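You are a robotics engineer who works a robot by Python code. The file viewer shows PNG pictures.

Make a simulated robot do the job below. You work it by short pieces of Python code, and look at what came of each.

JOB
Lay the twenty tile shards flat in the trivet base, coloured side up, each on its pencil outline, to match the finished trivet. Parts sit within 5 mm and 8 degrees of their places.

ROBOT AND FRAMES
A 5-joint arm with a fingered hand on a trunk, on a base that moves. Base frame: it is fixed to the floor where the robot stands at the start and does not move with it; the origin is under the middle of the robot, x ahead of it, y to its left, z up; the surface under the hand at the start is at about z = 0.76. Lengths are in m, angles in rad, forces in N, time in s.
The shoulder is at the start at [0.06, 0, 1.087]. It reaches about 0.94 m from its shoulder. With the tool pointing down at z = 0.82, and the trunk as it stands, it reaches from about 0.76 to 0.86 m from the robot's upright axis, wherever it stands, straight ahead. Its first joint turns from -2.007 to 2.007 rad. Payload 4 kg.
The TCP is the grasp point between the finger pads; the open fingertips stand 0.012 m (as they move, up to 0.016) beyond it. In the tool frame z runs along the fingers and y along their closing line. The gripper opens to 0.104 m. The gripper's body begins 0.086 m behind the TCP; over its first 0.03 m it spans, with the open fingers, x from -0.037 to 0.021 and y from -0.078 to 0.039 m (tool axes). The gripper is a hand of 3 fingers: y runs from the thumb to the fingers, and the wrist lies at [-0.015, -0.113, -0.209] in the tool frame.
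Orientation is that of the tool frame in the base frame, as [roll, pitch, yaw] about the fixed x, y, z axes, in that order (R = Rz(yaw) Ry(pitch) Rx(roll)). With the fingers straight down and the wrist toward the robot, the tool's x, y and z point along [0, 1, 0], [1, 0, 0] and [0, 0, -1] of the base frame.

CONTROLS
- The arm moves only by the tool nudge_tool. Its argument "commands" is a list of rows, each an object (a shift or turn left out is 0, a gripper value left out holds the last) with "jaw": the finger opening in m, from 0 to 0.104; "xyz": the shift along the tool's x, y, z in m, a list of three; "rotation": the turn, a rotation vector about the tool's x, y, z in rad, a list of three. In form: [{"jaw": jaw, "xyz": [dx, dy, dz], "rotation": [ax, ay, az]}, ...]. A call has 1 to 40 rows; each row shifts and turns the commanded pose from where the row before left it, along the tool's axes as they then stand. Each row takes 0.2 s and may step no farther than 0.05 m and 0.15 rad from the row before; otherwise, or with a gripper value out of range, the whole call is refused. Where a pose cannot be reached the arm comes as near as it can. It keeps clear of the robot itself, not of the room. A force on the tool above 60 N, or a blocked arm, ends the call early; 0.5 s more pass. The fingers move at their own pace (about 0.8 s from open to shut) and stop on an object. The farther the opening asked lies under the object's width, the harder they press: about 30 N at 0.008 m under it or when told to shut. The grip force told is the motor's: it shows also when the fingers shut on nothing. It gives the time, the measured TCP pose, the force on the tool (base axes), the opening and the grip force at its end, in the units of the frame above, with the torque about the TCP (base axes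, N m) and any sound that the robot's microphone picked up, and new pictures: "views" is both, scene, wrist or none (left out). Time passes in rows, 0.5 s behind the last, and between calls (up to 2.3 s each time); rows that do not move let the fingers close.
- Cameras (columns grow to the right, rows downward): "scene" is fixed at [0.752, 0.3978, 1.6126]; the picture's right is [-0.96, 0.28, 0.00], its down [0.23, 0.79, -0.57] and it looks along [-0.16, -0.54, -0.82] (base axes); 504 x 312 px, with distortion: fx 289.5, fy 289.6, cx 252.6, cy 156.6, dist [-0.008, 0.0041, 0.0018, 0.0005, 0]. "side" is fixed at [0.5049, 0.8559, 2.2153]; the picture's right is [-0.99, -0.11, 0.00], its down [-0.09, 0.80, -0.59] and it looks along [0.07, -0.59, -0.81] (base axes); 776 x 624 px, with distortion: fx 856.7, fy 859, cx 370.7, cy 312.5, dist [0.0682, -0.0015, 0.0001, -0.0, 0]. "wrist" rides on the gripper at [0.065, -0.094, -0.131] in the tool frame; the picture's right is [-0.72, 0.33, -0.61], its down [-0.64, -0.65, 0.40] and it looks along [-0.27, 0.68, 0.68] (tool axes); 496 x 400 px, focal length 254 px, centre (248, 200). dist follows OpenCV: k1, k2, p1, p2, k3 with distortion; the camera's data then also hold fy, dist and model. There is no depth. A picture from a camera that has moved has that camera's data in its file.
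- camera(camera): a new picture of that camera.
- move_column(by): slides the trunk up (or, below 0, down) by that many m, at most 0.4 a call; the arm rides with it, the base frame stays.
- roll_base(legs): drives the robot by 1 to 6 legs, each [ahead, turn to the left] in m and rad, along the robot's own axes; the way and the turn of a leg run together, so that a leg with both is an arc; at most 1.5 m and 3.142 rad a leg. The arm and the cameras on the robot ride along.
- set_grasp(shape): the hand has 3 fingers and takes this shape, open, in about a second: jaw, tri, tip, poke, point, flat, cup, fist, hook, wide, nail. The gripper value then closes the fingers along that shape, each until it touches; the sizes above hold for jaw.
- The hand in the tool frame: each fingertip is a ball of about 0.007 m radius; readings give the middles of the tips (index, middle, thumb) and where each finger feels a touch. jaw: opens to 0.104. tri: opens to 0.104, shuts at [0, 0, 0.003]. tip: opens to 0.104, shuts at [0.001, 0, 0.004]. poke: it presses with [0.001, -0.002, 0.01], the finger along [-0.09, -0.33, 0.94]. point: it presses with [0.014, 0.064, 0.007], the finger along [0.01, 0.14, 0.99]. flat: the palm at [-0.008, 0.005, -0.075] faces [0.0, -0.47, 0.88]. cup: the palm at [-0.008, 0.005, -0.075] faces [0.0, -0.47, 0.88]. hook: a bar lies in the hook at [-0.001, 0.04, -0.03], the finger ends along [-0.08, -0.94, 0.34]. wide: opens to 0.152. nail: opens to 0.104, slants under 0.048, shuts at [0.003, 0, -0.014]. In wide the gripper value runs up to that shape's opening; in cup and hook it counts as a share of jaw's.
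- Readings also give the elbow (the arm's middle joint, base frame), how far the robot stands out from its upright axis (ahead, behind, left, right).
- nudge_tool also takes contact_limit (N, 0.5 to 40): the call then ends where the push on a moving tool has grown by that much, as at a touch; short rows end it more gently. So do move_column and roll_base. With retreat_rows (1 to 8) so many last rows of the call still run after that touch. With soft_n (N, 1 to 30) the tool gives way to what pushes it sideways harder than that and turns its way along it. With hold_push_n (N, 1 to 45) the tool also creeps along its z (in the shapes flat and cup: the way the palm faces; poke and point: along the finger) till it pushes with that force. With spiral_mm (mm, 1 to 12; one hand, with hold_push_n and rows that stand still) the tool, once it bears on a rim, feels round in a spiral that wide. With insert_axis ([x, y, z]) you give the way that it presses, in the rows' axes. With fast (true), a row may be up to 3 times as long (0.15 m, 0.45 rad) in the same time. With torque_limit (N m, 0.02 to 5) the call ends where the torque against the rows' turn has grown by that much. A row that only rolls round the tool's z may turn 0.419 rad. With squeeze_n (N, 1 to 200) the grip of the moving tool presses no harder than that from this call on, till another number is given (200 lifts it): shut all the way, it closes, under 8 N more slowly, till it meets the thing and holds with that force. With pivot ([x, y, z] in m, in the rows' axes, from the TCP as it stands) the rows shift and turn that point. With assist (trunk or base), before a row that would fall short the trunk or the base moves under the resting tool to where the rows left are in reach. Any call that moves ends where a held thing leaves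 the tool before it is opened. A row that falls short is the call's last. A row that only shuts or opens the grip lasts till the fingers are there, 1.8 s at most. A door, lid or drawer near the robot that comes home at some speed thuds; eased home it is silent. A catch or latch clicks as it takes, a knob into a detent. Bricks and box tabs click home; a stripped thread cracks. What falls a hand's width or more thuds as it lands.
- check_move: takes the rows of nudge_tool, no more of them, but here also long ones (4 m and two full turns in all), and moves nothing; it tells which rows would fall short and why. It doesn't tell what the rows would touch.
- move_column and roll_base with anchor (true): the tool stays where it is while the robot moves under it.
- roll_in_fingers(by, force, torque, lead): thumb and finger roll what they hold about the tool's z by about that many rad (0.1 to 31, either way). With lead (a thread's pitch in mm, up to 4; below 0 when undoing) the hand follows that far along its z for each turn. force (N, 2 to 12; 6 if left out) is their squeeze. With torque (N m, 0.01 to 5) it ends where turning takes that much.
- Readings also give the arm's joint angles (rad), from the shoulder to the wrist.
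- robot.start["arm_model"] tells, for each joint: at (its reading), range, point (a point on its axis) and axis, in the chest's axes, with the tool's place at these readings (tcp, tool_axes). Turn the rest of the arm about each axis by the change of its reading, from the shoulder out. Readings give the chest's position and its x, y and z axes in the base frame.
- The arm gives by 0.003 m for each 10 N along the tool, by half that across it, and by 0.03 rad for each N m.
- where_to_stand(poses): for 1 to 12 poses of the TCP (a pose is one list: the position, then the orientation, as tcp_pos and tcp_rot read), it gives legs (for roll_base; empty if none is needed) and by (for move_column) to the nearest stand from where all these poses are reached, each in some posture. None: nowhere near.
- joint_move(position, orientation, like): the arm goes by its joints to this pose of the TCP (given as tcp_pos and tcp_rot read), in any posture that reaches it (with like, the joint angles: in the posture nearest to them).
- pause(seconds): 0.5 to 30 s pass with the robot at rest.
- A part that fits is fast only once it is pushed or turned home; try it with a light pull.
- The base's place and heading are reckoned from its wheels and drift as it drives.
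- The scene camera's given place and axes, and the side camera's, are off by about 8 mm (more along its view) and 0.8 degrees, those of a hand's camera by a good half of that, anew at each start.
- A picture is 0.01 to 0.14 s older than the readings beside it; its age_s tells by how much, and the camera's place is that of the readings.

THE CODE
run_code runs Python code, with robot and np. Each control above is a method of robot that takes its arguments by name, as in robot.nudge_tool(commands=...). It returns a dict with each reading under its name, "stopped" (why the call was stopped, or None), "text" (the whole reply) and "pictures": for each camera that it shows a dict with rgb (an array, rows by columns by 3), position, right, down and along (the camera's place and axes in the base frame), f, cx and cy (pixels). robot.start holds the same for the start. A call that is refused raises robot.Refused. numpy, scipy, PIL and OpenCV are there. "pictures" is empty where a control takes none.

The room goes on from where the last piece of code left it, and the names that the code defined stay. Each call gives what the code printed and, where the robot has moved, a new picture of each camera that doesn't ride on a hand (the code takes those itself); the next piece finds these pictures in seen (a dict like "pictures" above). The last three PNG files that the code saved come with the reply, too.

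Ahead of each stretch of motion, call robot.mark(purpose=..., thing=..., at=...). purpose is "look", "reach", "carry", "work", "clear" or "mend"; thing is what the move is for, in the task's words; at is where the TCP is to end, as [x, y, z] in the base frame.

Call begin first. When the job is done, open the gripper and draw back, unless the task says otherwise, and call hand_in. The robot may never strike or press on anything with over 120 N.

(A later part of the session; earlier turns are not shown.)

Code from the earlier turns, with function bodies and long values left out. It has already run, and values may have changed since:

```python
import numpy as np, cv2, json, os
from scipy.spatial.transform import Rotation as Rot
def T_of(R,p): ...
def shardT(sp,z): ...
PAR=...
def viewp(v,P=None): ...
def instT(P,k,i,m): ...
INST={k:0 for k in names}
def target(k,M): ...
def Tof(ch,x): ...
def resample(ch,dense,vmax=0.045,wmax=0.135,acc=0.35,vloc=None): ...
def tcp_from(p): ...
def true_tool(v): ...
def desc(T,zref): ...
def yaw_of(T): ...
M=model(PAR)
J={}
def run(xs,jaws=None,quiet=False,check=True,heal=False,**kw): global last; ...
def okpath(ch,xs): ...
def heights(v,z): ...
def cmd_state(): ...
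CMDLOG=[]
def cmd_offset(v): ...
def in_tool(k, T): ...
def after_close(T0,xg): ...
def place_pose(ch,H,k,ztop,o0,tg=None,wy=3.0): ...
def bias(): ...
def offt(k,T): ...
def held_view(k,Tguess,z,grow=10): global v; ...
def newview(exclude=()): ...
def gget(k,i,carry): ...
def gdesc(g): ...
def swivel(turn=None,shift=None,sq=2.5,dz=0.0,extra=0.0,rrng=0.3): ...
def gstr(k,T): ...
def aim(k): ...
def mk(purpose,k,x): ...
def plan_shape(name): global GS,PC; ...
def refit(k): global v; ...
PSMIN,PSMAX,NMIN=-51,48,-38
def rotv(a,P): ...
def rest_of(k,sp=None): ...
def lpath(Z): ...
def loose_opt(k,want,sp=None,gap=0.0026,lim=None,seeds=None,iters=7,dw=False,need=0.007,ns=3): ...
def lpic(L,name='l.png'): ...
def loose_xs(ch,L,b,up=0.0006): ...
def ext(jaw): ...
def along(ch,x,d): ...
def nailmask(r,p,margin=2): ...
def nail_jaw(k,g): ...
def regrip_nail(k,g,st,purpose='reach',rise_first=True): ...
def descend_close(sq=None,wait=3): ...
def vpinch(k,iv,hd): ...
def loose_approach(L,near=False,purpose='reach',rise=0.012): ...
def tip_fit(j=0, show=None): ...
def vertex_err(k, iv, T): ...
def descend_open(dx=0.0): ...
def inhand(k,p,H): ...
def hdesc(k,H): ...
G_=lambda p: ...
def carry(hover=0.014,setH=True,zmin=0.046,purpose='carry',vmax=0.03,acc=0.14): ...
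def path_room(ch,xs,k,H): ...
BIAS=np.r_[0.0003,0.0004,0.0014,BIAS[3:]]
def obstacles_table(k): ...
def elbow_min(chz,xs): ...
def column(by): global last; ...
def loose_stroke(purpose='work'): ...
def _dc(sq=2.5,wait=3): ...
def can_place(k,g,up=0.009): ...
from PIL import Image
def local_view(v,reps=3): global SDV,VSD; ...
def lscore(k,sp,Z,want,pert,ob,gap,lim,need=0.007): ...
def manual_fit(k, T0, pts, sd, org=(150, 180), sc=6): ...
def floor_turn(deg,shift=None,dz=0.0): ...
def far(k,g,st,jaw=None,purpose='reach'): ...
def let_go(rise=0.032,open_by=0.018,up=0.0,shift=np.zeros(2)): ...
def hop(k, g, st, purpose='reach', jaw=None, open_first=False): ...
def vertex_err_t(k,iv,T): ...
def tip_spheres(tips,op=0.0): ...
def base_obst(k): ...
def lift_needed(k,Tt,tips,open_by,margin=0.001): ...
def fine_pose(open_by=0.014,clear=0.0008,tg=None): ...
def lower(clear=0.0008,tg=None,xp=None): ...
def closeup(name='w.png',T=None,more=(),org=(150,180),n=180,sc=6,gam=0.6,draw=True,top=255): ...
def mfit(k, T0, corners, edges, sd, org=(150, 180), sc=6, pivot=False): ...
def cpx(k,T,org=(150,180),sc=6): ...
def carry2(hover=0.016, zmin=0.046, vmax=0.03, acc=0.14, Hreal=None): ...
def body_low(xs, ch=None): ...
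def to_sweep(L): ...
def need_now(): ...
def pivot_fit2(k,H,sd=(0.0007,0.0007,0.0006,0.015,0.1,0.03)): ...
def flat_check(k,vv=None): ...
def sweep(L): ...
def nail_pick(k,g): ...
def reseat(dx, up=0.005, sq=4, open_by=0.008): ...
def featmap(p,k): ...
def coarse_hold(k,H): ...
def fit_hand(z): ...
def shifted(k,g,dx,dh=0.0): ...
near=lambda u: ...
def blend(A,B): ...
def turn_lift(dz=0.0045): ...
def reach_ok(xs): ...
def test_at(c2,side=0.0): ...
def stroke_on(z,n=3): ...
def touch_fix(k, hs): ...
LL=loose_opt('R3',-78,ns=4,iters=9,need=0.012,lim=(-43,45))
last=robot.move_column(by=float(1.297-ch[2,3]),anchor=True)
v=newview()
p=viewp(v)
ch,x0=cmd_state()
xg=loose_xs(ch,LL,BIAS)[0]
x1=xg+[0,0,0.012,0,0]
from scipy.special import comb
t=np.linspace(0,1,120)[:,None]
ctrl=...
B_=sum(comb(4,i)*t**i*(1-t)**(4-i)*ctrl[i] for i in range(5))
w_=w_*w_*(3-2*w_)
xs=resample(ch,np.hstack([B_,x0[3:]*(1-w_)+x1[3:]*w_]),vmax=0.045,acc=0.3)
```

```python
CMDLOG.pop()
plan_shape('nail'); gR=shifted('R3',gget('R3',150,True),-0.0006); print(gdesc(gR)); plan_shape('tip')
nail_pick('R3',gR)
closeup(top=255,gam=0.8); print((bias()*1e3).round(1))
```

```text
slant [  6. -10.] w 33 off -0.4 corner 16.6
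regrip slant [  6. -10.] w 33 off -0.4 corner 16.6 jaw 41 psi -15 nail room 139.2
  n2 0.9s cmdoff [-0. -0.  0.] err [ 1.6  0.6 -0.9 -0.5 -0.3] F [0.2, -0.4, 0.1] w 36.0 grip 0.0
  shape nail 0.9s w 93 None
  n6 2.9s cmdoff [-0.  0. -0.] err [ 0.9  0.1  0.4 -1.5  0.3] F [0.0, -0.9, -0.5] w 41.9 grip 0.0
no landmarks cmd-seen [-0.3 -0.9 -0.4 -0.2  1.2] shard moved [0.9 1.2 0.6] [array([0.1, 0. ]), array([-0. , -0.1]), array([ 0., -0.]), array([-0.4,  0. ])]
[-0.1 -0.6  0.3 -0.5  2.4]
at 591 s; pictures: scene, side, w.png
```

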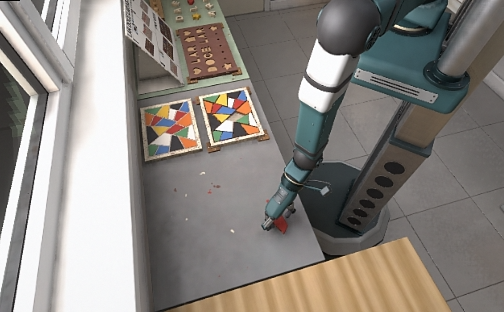

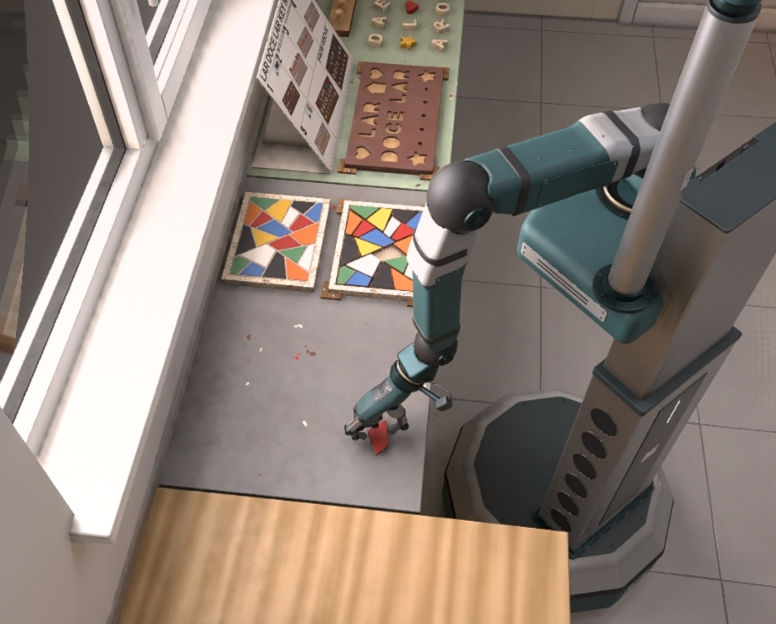

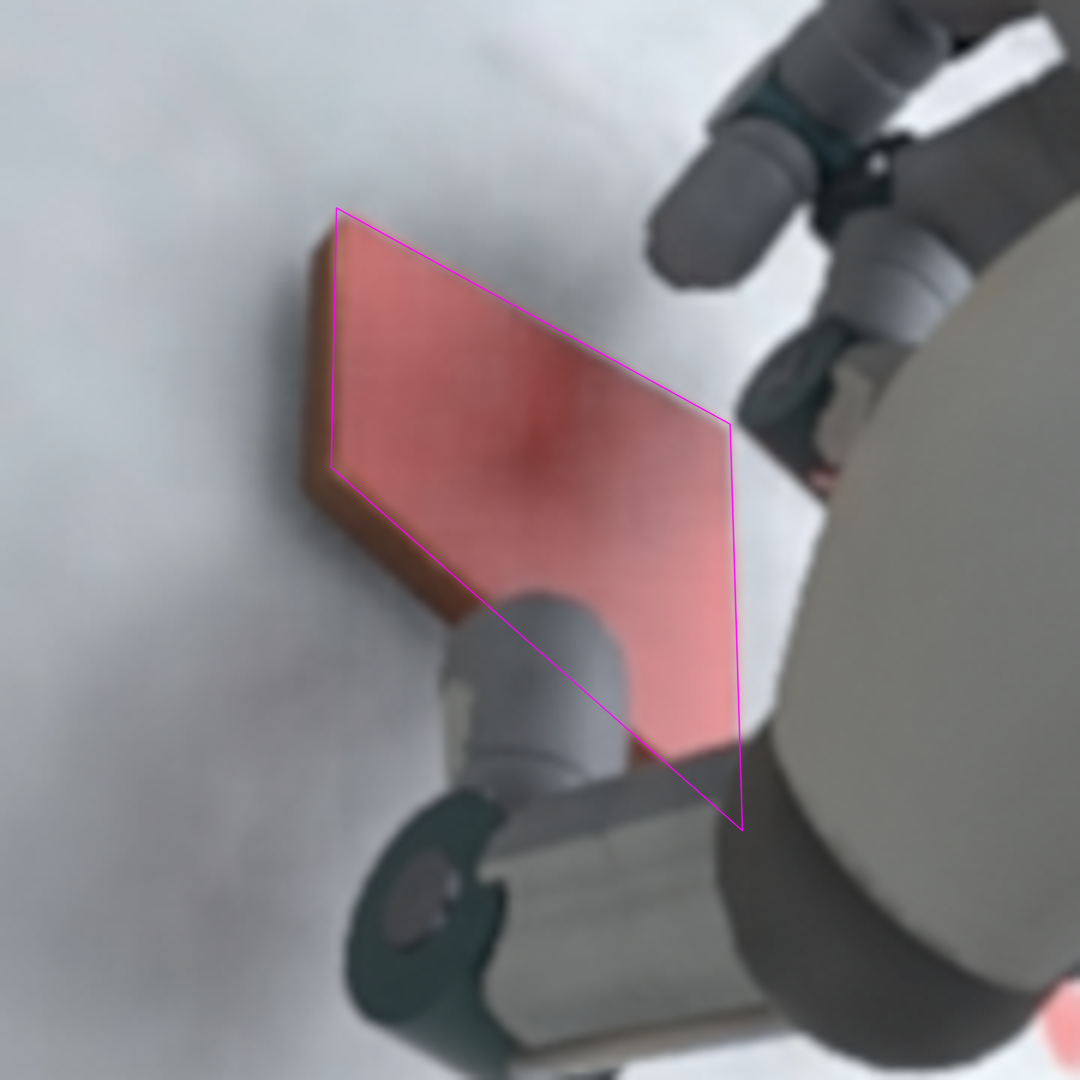

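```python
CMDLOG.pop()
hs=np.array(heights(v,M['zt'])); touch_fix('R3',hs-1.4); T=J['T']; PAR['s:R3:%d'%INST['R3']]=np.r_[T[:2,3],yaw_of(T)]
d_=cmd_offset(v); print((d_*1e3).round(1))
for i in range(12): CMDLOG.append(CMDLOG[-1])
descend_close()
del CMDLOG[-14:]
closeup(top=255,gam=0.8); print('need',need_now())
```

```text
balls [19.6 20. ] xy [574.6  87.9] top 8.0 yaw 79.6 tilt(0.0,-0.0) [array([ 0. , -0.3]), array([-0. , -0.3]), array([-0. , -0.3]), array([-0.4, -0.4])] slant [  5. -11.] off -0.7 w 33.5
[-0.3 -0.9  1.  -0.2  1.2]
  n10 3.4s cmdoff [ 0.  0. -0.] err [ 1.   1.   1.7 -0.8 -2.5] F [-0.3, 0.5, 0.4] w 28.9 grip 3.7
   >> mean force: [-0.04, -0.25, 0.3]
   >> touch: [[0.0014, 0.0167, -0.0121], -, [0.0013, -0.018, -0.0135]]
   >> a touch in row 6; it went on from row 7
no landmarks cmd-plan [ 0.   0.1 -1.4 -0.2  0.2] cmd-seen [ 0.8  0.2  1.1 -0.8  6.3] balls [5.8 6.2]
was xy [574.6  87.9] top 8.0 yaw 79.6 tilt(0.0,0.0)
now xy [574.1  86.6] top 8.0 yaw 80.7 tilt(0.0,0.0) [array([-0.1,  0.1]), array([ 0. , -0.2]), array([-0.6, -0. ])] slant [ 7. -9.] off 0.0 w 33.3
need -23.722661390018306
at 594 s; pictures: scene, side, w.png
```

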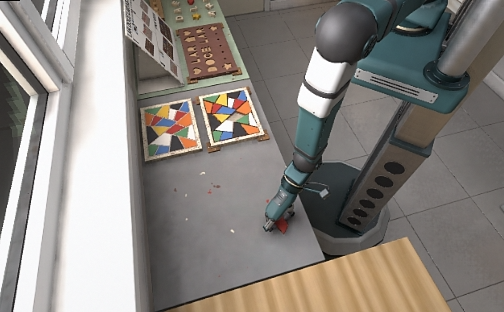

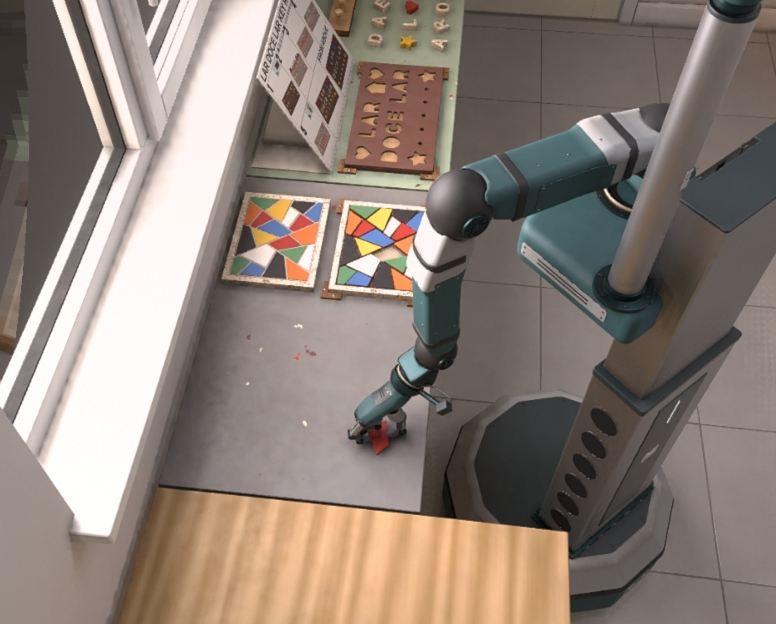

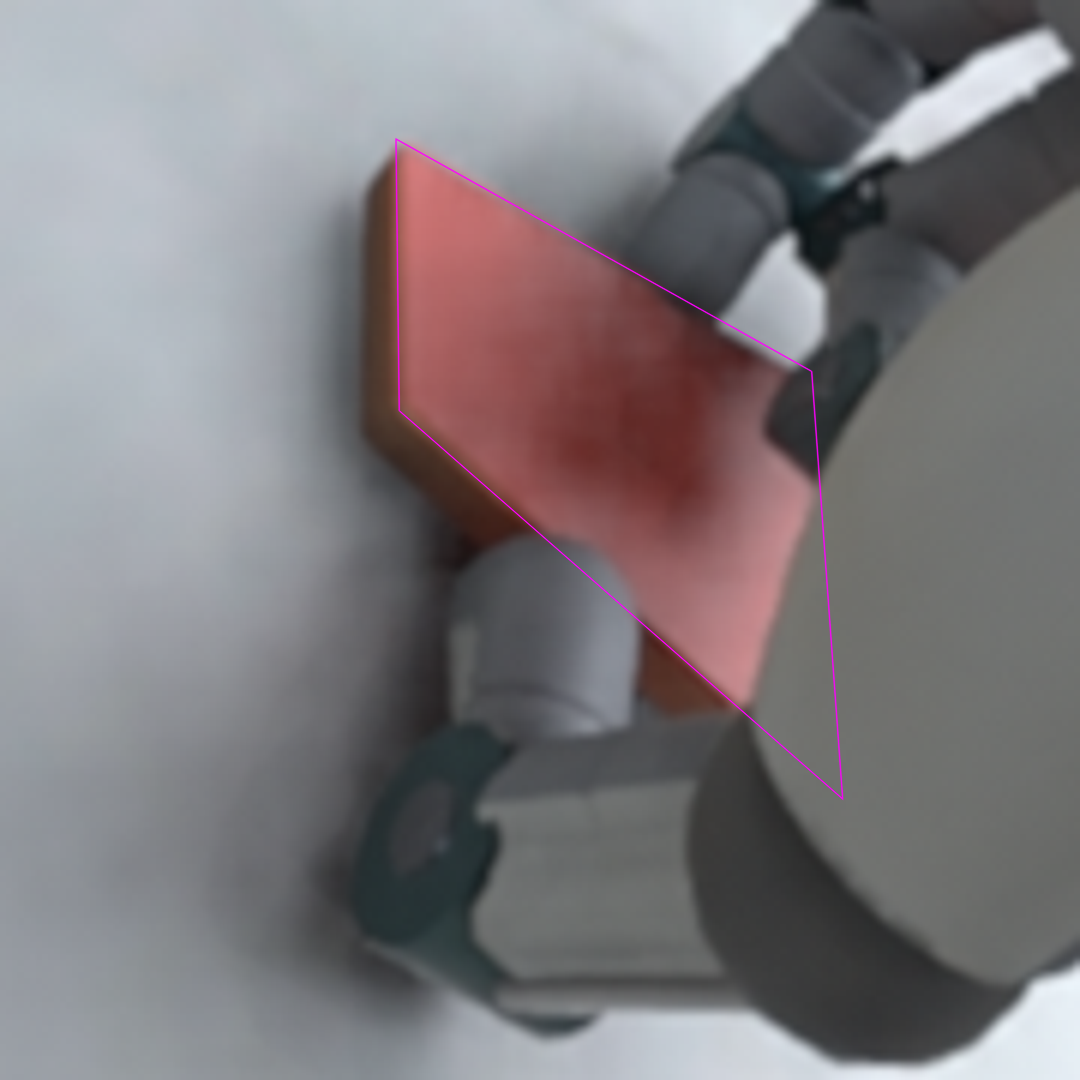

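```python
print(PSMIN,PSMAX)
J['st']=dict(a=0,b=need_now(),final=True); swivel(sq=4,shift=np.zeros(2),dz=-0.0004); CMDLOG.pop()
closeup(top=255,gam=0.8)
```

```text
-51 48
turn -23.6 shift [0. 0.] psi end -38
  n6 1.7s cmdoff [-0. -0.  0.] err [-1.7 -0.4  0.6  3.4  3.5] F [0.7, -0.6, 1.0] w 28.2 grip 4.5
   >> touch: [[0.0013, 0.016, -0.0135], -, [0.001, -0.0184, -0.0148]]
no landmarks balls [7.9 8.4] cmd-seen [ 1.5 -1.9 -0.1 -3.  -5.1]
expect xy [573.7  86.9] top 8.0 yaw 57.1 tilt(0.0,0.0)
free   xy [574.3  88.2] top 8.6 yaw 57.9 tilt(1.0,-1.7) [array([-0.,  0.]), array([ 0.1, -0.1]), array([-0. ,  0.1])]
flat   xy [574.8  88.5] top 8.0 yaw 57.4 tilt(0.0,-0.0) [array([ 0.1, -0.1]), array([-0. , -0.1]), array([-0.4,  0.1])] slant [ 7. -9.] off 0.4 w 33.2
still needs -0.2
at 596 s; pictures: scene, side, w.png
```

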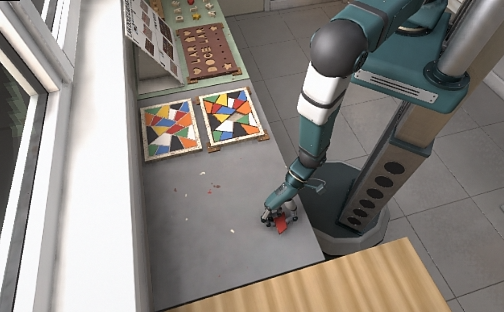

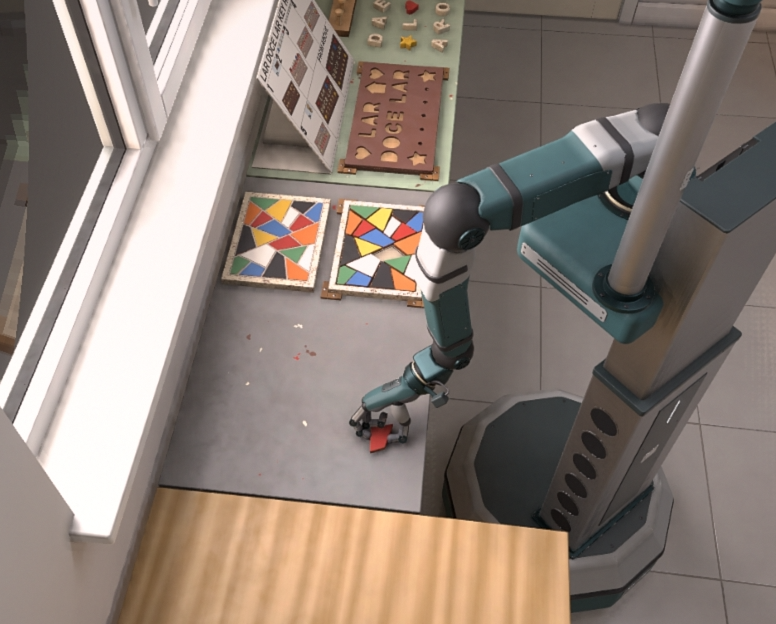

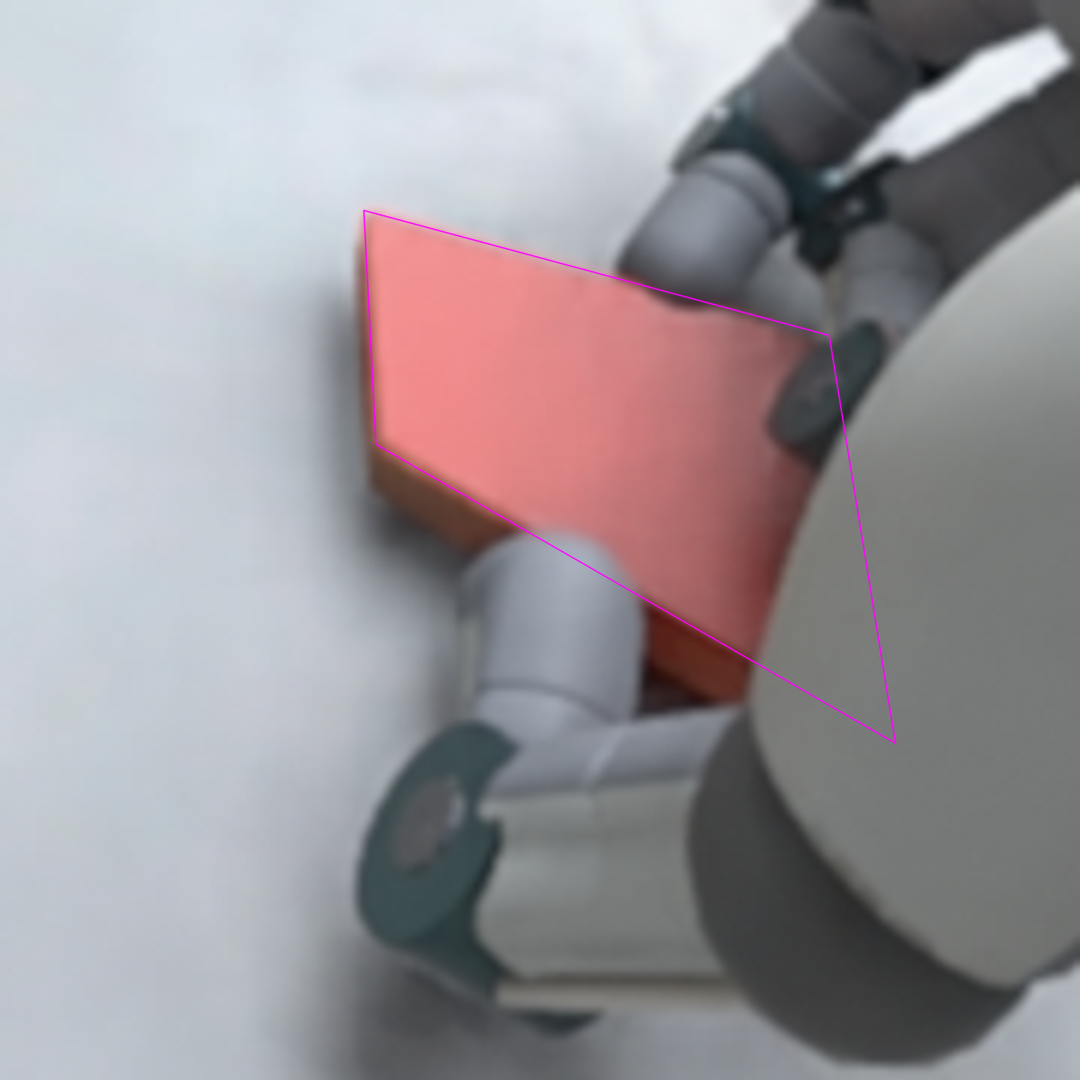

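```python
k_='R3'; ch,xc=cmd_state(); R_=Tof(ch,xc)[:3,:3]; n_=np.array([-R_[1,1],R_[0,1]]); n_/=np.linalg.norm(n_); x1=xc+np.r_[-0.0004*n_,-0.0003,0,0]; T0=J['T'].copy(); w0=last['gripper_width']; mk('reach',k_,x1)
run(np.array([xc,xc,x1,x1,x1,x1]),[None,w0+0.0085,None,0.0,None,None],squeeze_n=4)
after_close(T0,x1); CMDLOG.pop(); print('need',need_now())
closeup(top=255,gam=0.8)
```

```text
n5 2.0s cmdoff [ 0.  0. -0.] err [ 0.1  0.2 -0.5  2.8  1. ] F [-0.3, -0.2, 1.2] w 28.7 grip 4.4
   >> mean force: [-0.06, 0.01, 1.18]
   >> touch: [[0.0025, 0.0163, -0.0133], -, [0.0014, -0.0182, -0.0138]]
no landmarks cmd-plan [-0.1 -0.1  0.1 -0.   0.1] cmd-seen [ 0.9 -1.7  0.2 -3.4 -2.6] balls [7.5 7.9]
was xy [574.8  88.5] top 8.0 yaw 57.4 tilt(0.0,-0.0)
now xy [575.   86.9] top 8.0 yaw 58.6 tilt(0.0,0.0) [array([-0.1,  0.2]), array([ 0. , -0.1]), array([-0.1, -0. ])] slant [ 9. -7.] off 1.3 w 33.0
need -1.611965288453624
at 598 s; pictures: scene, side, w.png
```

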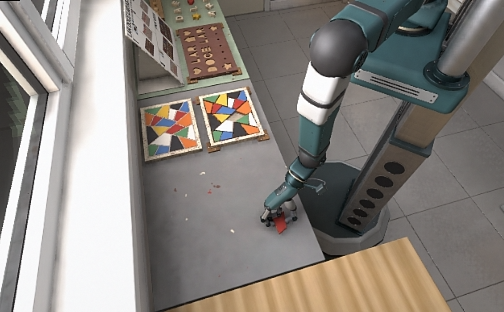

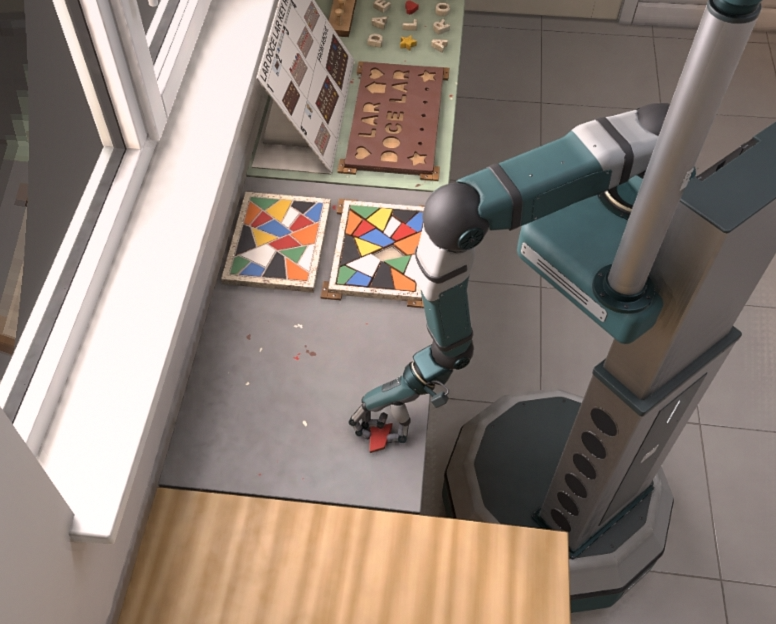

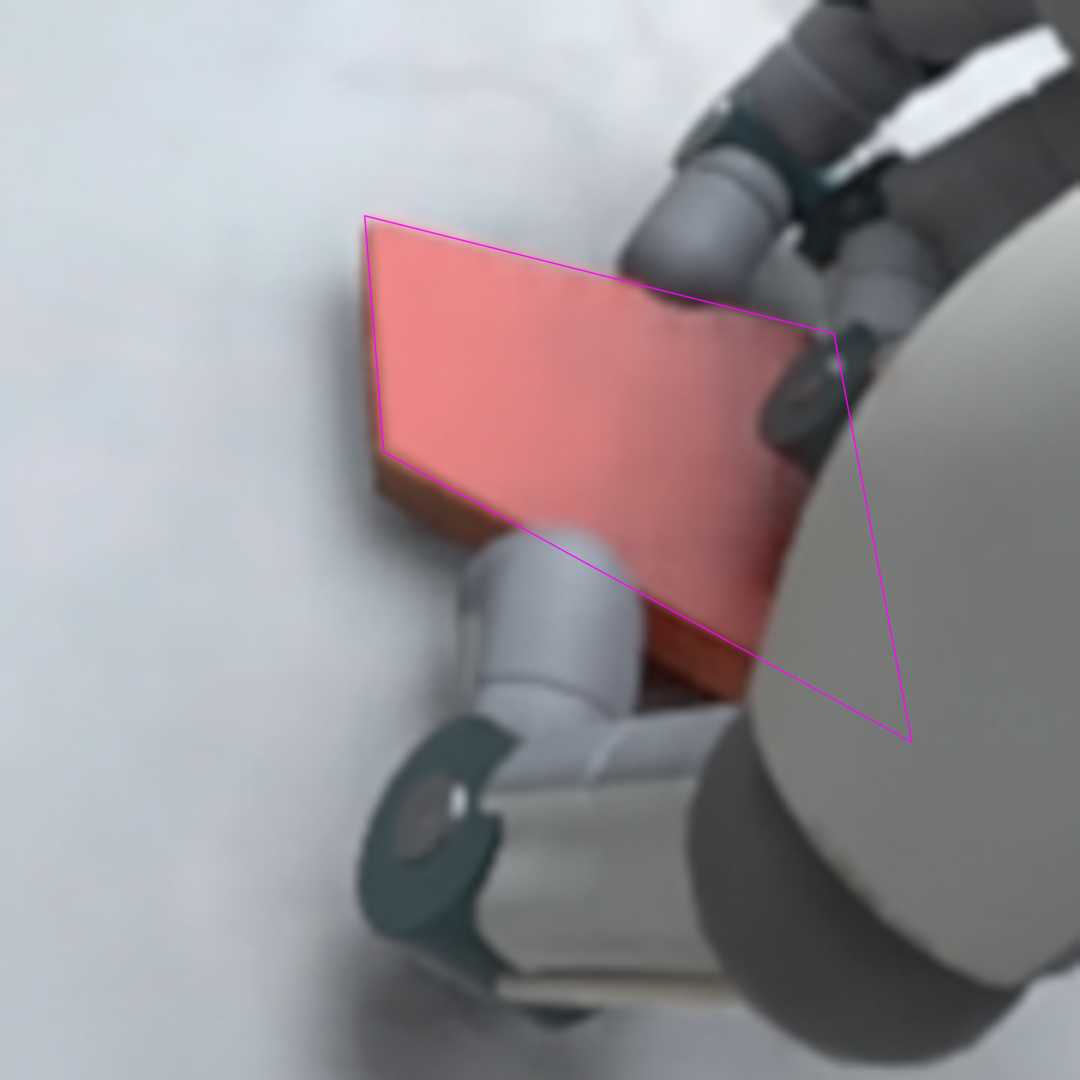

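```python
k_='R3'; J['H']=np.linalg.inv(true_tool(v))@J['T']; HR3=J['H'].copy(); ch,x0=cmd_state(); xs=np.array([x0,x0+[0,0,0.002,0,0],x0+[0,0,0.009,0,0]]); mk('carry',k_,xs[-1]); run(xs)
held_view(k_,tcp_from(robot.camera(camera='wrist')['pictures']['wrist'])@J['H'],M['zt']); print(v['q']); fit_hand(M['zt']); print(in_tool(k_,J['T']))
xh,Ts=place_pose(ch,J['H'],k_,M['zf']+M['th']+0.016,x0[3:],aim(k_)); print('at the base it would hang',desc(Ts,M['zf']),xh[3:],x0[3:])
closeup(top=255,gam=0.8)
```

```text
n2 0.8s cmdoff [ 0.  0. -0.] err [-0.7  0.3 -1.4  2.8  2.3] F [0.7, 0.1, -0.2] w 28.6 grip 4.0
   >> touch: [[0.0025, 0.0154, -0.0152], -, [0.0005, -0.0169, -0.015]]
no landmarks
coarse swing 0 twist 3.0
rigid xy [575.8  85.1] top 16.7 yaw 58.5 tilt(-0.1,0.1)
fit   xy [575.5  85.2] top 17.2 yaw 58.0 tilt(1.1,0.4) [(0, [-0.2, 0.1]), (0, [0.0, -0.1]), (0, [-0.0, 0.1]), (1, [0.4, 0.4]), (1, [-0.4, -0.4]), (2, [0.3, 0.3]), (2, [-0.1, 0.0])] low 8.6
off target [-25.9 440.   57.9]
slant [ 8. -8.] off 1.2 w 33.0
at the base it would hang xy [ 601.1 -354.6] top 24.0 yaw 0.0 tilt(-1.7,-1.0) [2.28302469 0.81790807] [2.31948981 0.78520585]
at 599 s; pictures: scene, side, w.png
```

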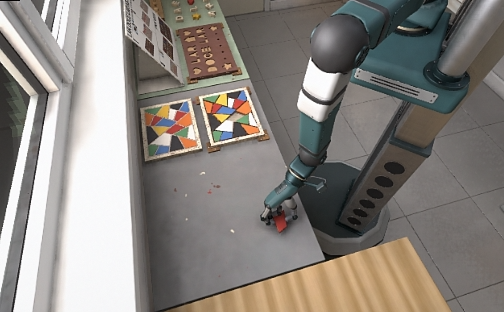

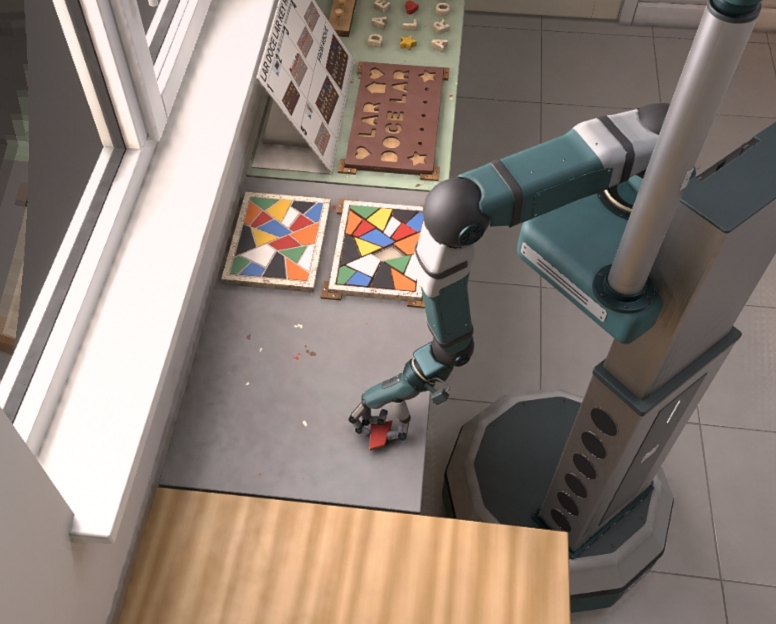

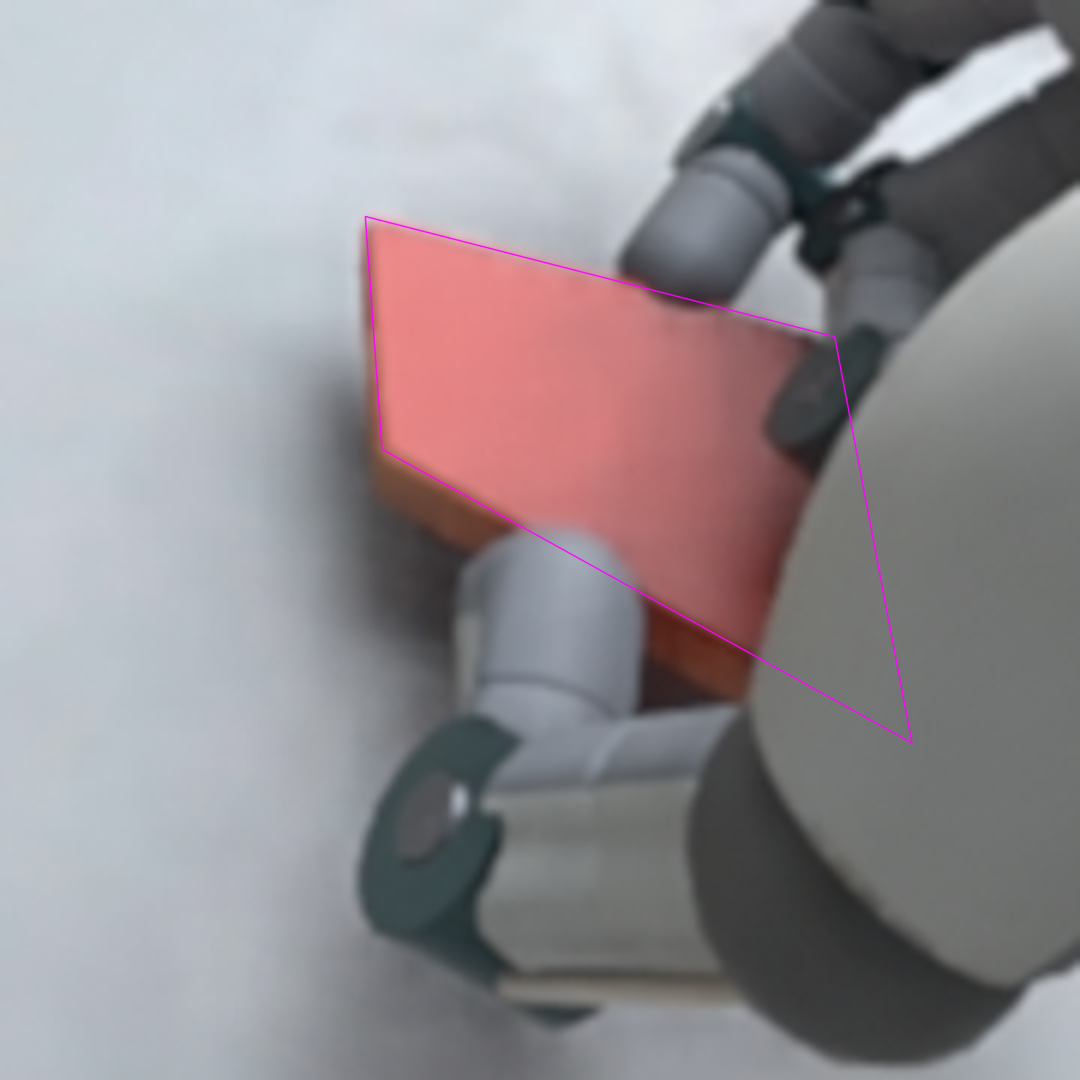

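```python
HR3b=J['H'].copy()
carry(hover=0.017,setH=False,vmax=0.03)
tgR=aim('R3'); print(((tgR-target('R3',M))*[1e3,1e3,57.3]).round(2), gstr('R3',shardT(tgR,M['zf']+M['th'])))
closeup(top=255,gam=0.8,more=[(n_,instT(PAR,n_,INST[n_],M)) for n_ in ('Y1','B2','W1','G3','O2')])
```

```text
plan xy [ 601.1 -354.6] top 25.0 yaw 0.0 tilt(-1.7,-1.0)
least room under the shard on the way 10.1
  n20 4.3s cmdoff [ 0.  0. -0.] err [-0.2 -0.1 -1.2 -0.3  0.5] F [-0.3, 0.3, -0.7] w 28.6 grip 4.2
   >> touch: [[0.0023, 0.0158, -0.014], -, [0.001, -0.0173, -0.0146]]
n78 mad 0.31 corr [ 0.7  0.1  0.4 -0.2 -2.3  1.3] sd 0.08 cmd-seen [-0.7 -0.8  1.9 -0.2 -1.7]
coarse swing -4 twist -1.5
rigid xy [ 602.  -353.1] top 24.7 yaw 0.1 tilt(-1.8,-1.1)
fit   xy [ 602.5 -352.6] top 25.1 yaw -1.0 tilt(-0.5,-0.1) [(0, [0.0, 0.1]), (0, [0.0, 0.0]), (0, [0.0, -0.1]), (1, [-0.0, -0.2]), (1, [-0.0, -0.0]), (1, [0.0, 0.9])] low 16.8
off target [ 1.2  2.2 -1.1]
gaps {'G3': np.float64(1.0), 'Y1': np.float64(2.9), 'W1': np.float64(1.1), 'K3': np.float64(1.7), 'O2': np.float64(5.2), 'B2': np.float64(3.7)}
[-0.28  0.23 -0.09] {'G3': np.float64(2.9), 'Y1': np.float64(2.8), 'W1': np.float64(3.3), 'K3': np.float64(3.1), 'O2': np.float64(2.6), 'B2': np.float64(2.9)}
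at 603 s; pictures: scene, side, w.png
```

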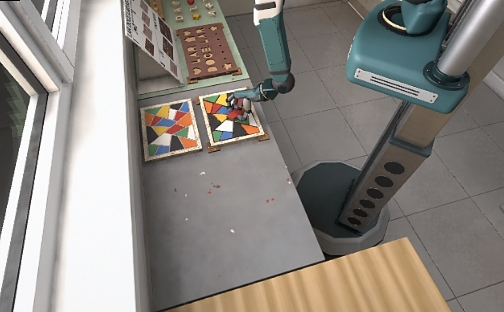

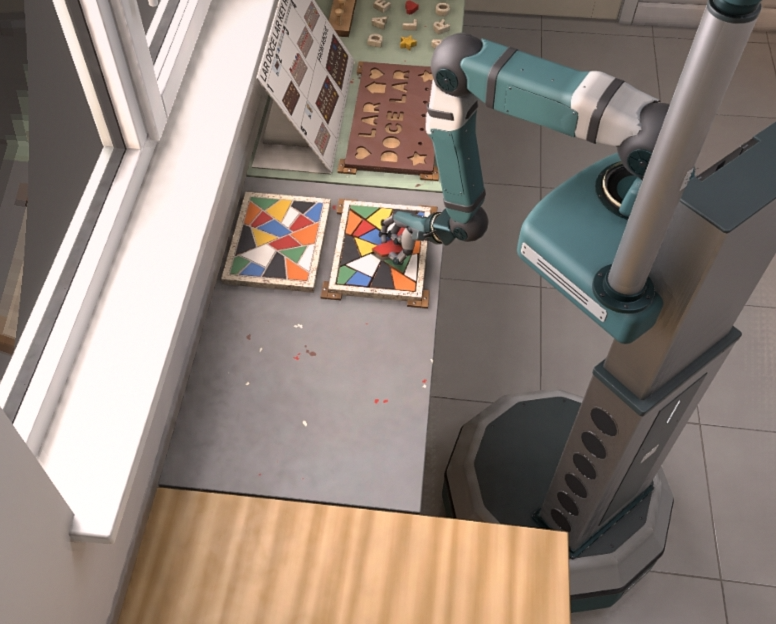

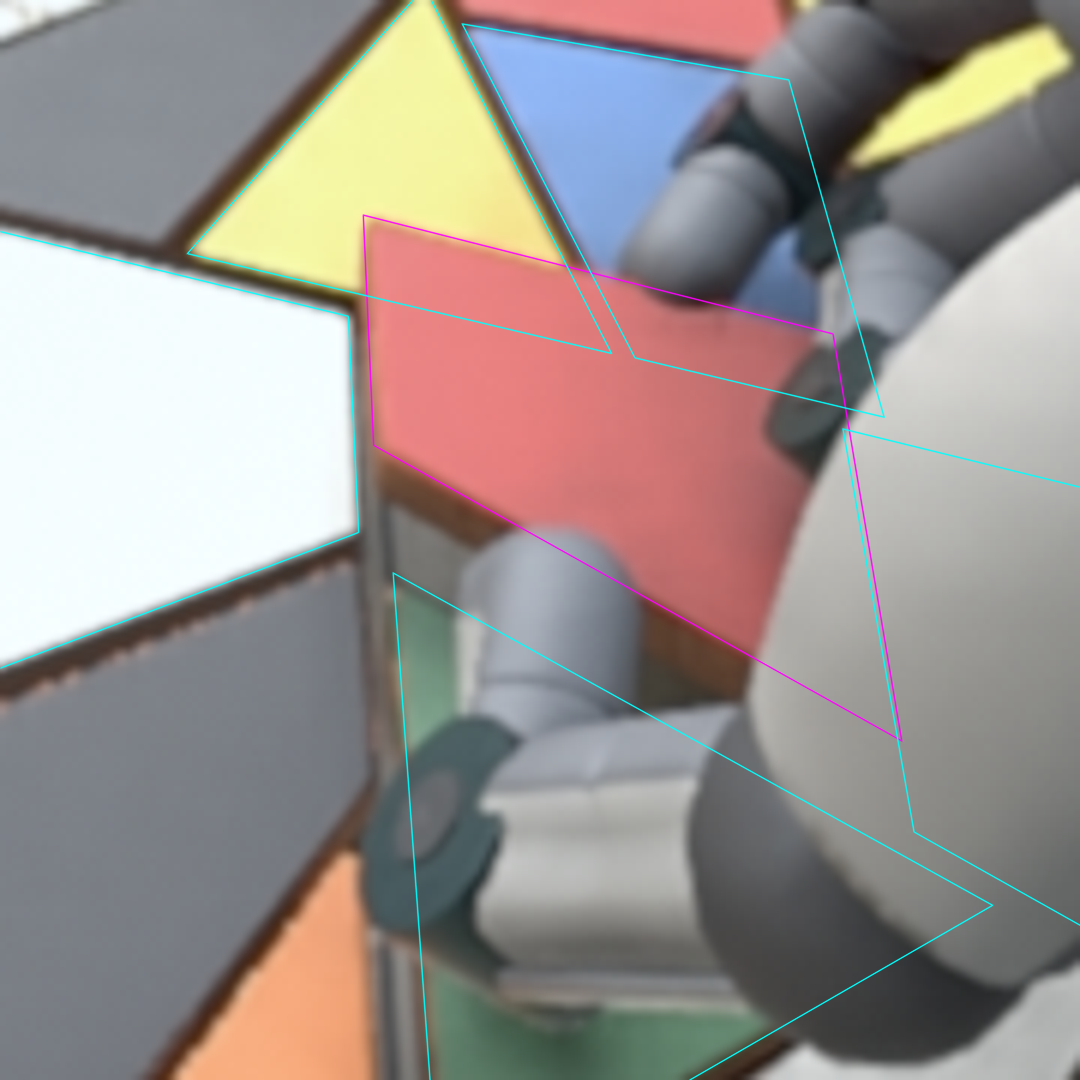

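```python
Ta=true_tool(v)@HR3b; Tb=J['T']; Tm=T_of(Rot.from_matrix([Ta[:3,:3],Tb[:3,:3]]).mean().as_matrix(),(Ta[:3,3]+Tb[:3,3])/2); J['T']=Tm; J['H']=np.linalg.inv(true_tool(v))@Tm; HR3c=J['H'].copy()
lower(clear=0.0014,tg=tgR+[0.0007,0.0004,np.radians(-0.4)])
Tq=true_tool(v)@HR3c; print('rigid',desc(Tq,M['zf']),offt('R3',Tq),gstr('R3',Tq))
closeup(top=255,gam=0.8,more=[(n_,instT(PAR,n_,INST[n_],M)) for n_ in ('Y1','B2','W1','G3','O2')])
```

```text
aim [ 0.4  0.6 -0.5] plan xy [ 601.8 -354.2] top 18.4 yaw -0.4 tilt(0.3,0.2) under tips [['Y1', 'B2'], ['G3']] tip lows [10.1  9.4]
move [-0.2 -1.1 -7.   3.7 -3.1]
  n2 0.8s cmdoff [-0. -0.  0.] err [ 0.6  0.3 -0.9 -3.7  5. ] F [0.3, 0.0, -0.6] w 28.6 grip 4.5
   >> touch: [[0.0016, 0.0159, -0.014], -, [0.001, -0.0168, -0.0153]]
n74 mad 0.41 corr [-1.8  1.1  0.2  0.8 -0.7 -0.8] sd 0.08 cmd-seen [-1.1 -0.8  1.8  4.4 -2.3]
coarse swing -4 twist -1.5
rigid xy [ 602.4 -354. ] top 17.9 yaw -0.5 tilt(-1.1,-0.4)
fit   xy [ 603.6 -354. ] top 17.2 yaw -1.5 tilt(0.5,1.0) [(0, [0.3, -0.5]), (0, [-0.1, 0.0]), (0, [0.1, 0.1]), (1, [0.7, 0.5]), (1, [-0.1, -0.1]), (1, [-0.2, -0.1])] low 8.7
off target [ 2.2  0.8 -1.5]
tip lows [9.7 9. ] gaps {'G3': np.float64(2.4), 'Y1': np.float64(0.9), 'W1': np.float64(1.7), 'K3': np.float64(3.5), 'O2': np.float64(4.7), 'B2': np.float64(1.9)}
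rigid xy [ 602.4 -354. ] top 17.9 yaw -0.5 tilt(-1.1,-0.4) [ 1.   0.8 -0.6] {'G3': np.float64(2.5), 'Y1': np.float64(2.2), 'W1': np.float64(2.3), 'K3': np.float64(2.8), 'O2': np.float64(4.1), 'B2': np.float64(2.6)}
at 604 s; pictures: scene, side, w.png
```

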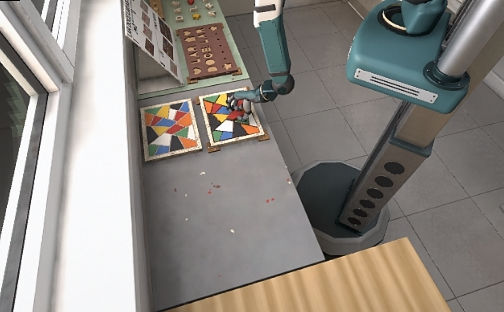

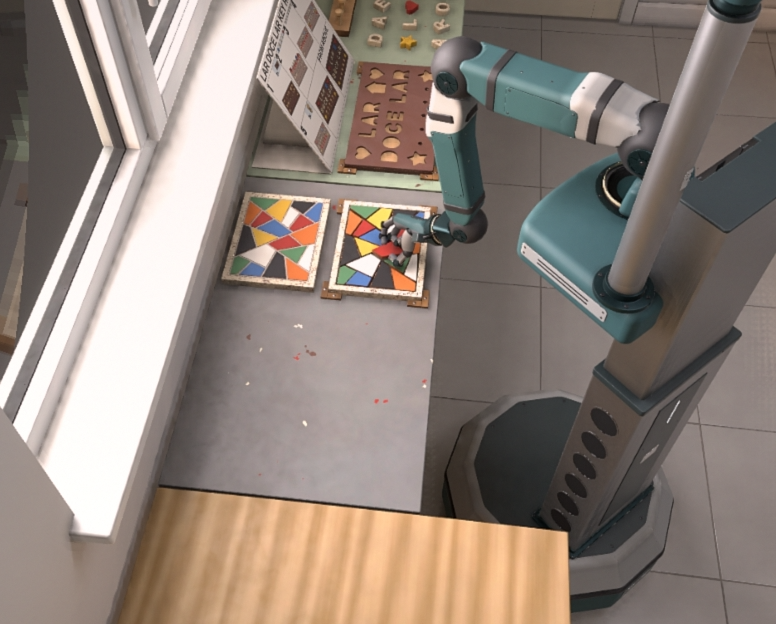

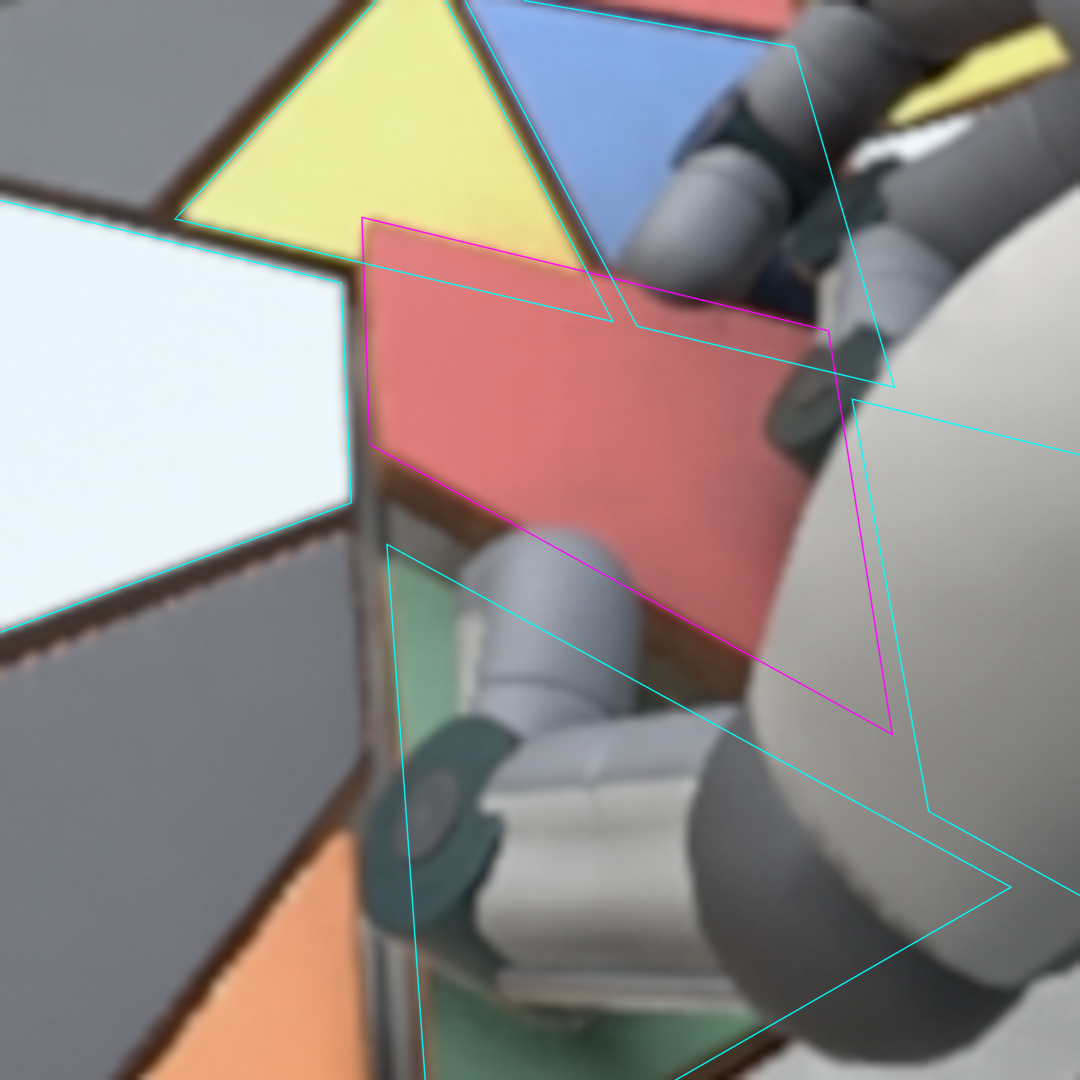

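```python
J['T']=Tq
let_go(rise=0.036,open_by=0.0095,up=0.0002,shift=np.array([-0.0006,-0.0001]))
closeup(top=255,gam=0.8,more=[(n_,instT(PAR,n_,INST[n_],M)) for n_ in ('Y1','B2','W1','G3','O2')])
flat_check('R3'); VEND=v
```

```text
n7 2.3s cmdoff [-0. -0.  0.] err [ 0.1 -1.2 -0.4 -4.2 -0.6] F [-0.4, 0.2, 0.8] w 39.1 grip 0.2
n76 mad 0.27 corr [-0.2  1.4  0.1 -0.9 -1.6 -0. ] sd 0.10
PLACED R3 off [-0.1  1.  -0.2] [array([-0.1, -0.1]), array([-0.1, -0.2]), array([-0.3, -0.1]), array([-0. , -0.1])]
gaps {'G3': np.float64(2.2), 'Y1': np.float64(3.2), 'W1': np.float64(2.7), 'K3': np.float64(2.4), 'O2': np.float64(3.3), 'B2': np.float64(3.4)}
R3 xy [ 600.1 -350.7] top 15.1 yaw 0.1 tilt(3.4,-4.5) sd [0.2 0.2 0.4 0.5 0.7 0.5] 9
at 606 s; pictures: scene, side, p.png, w.png
```

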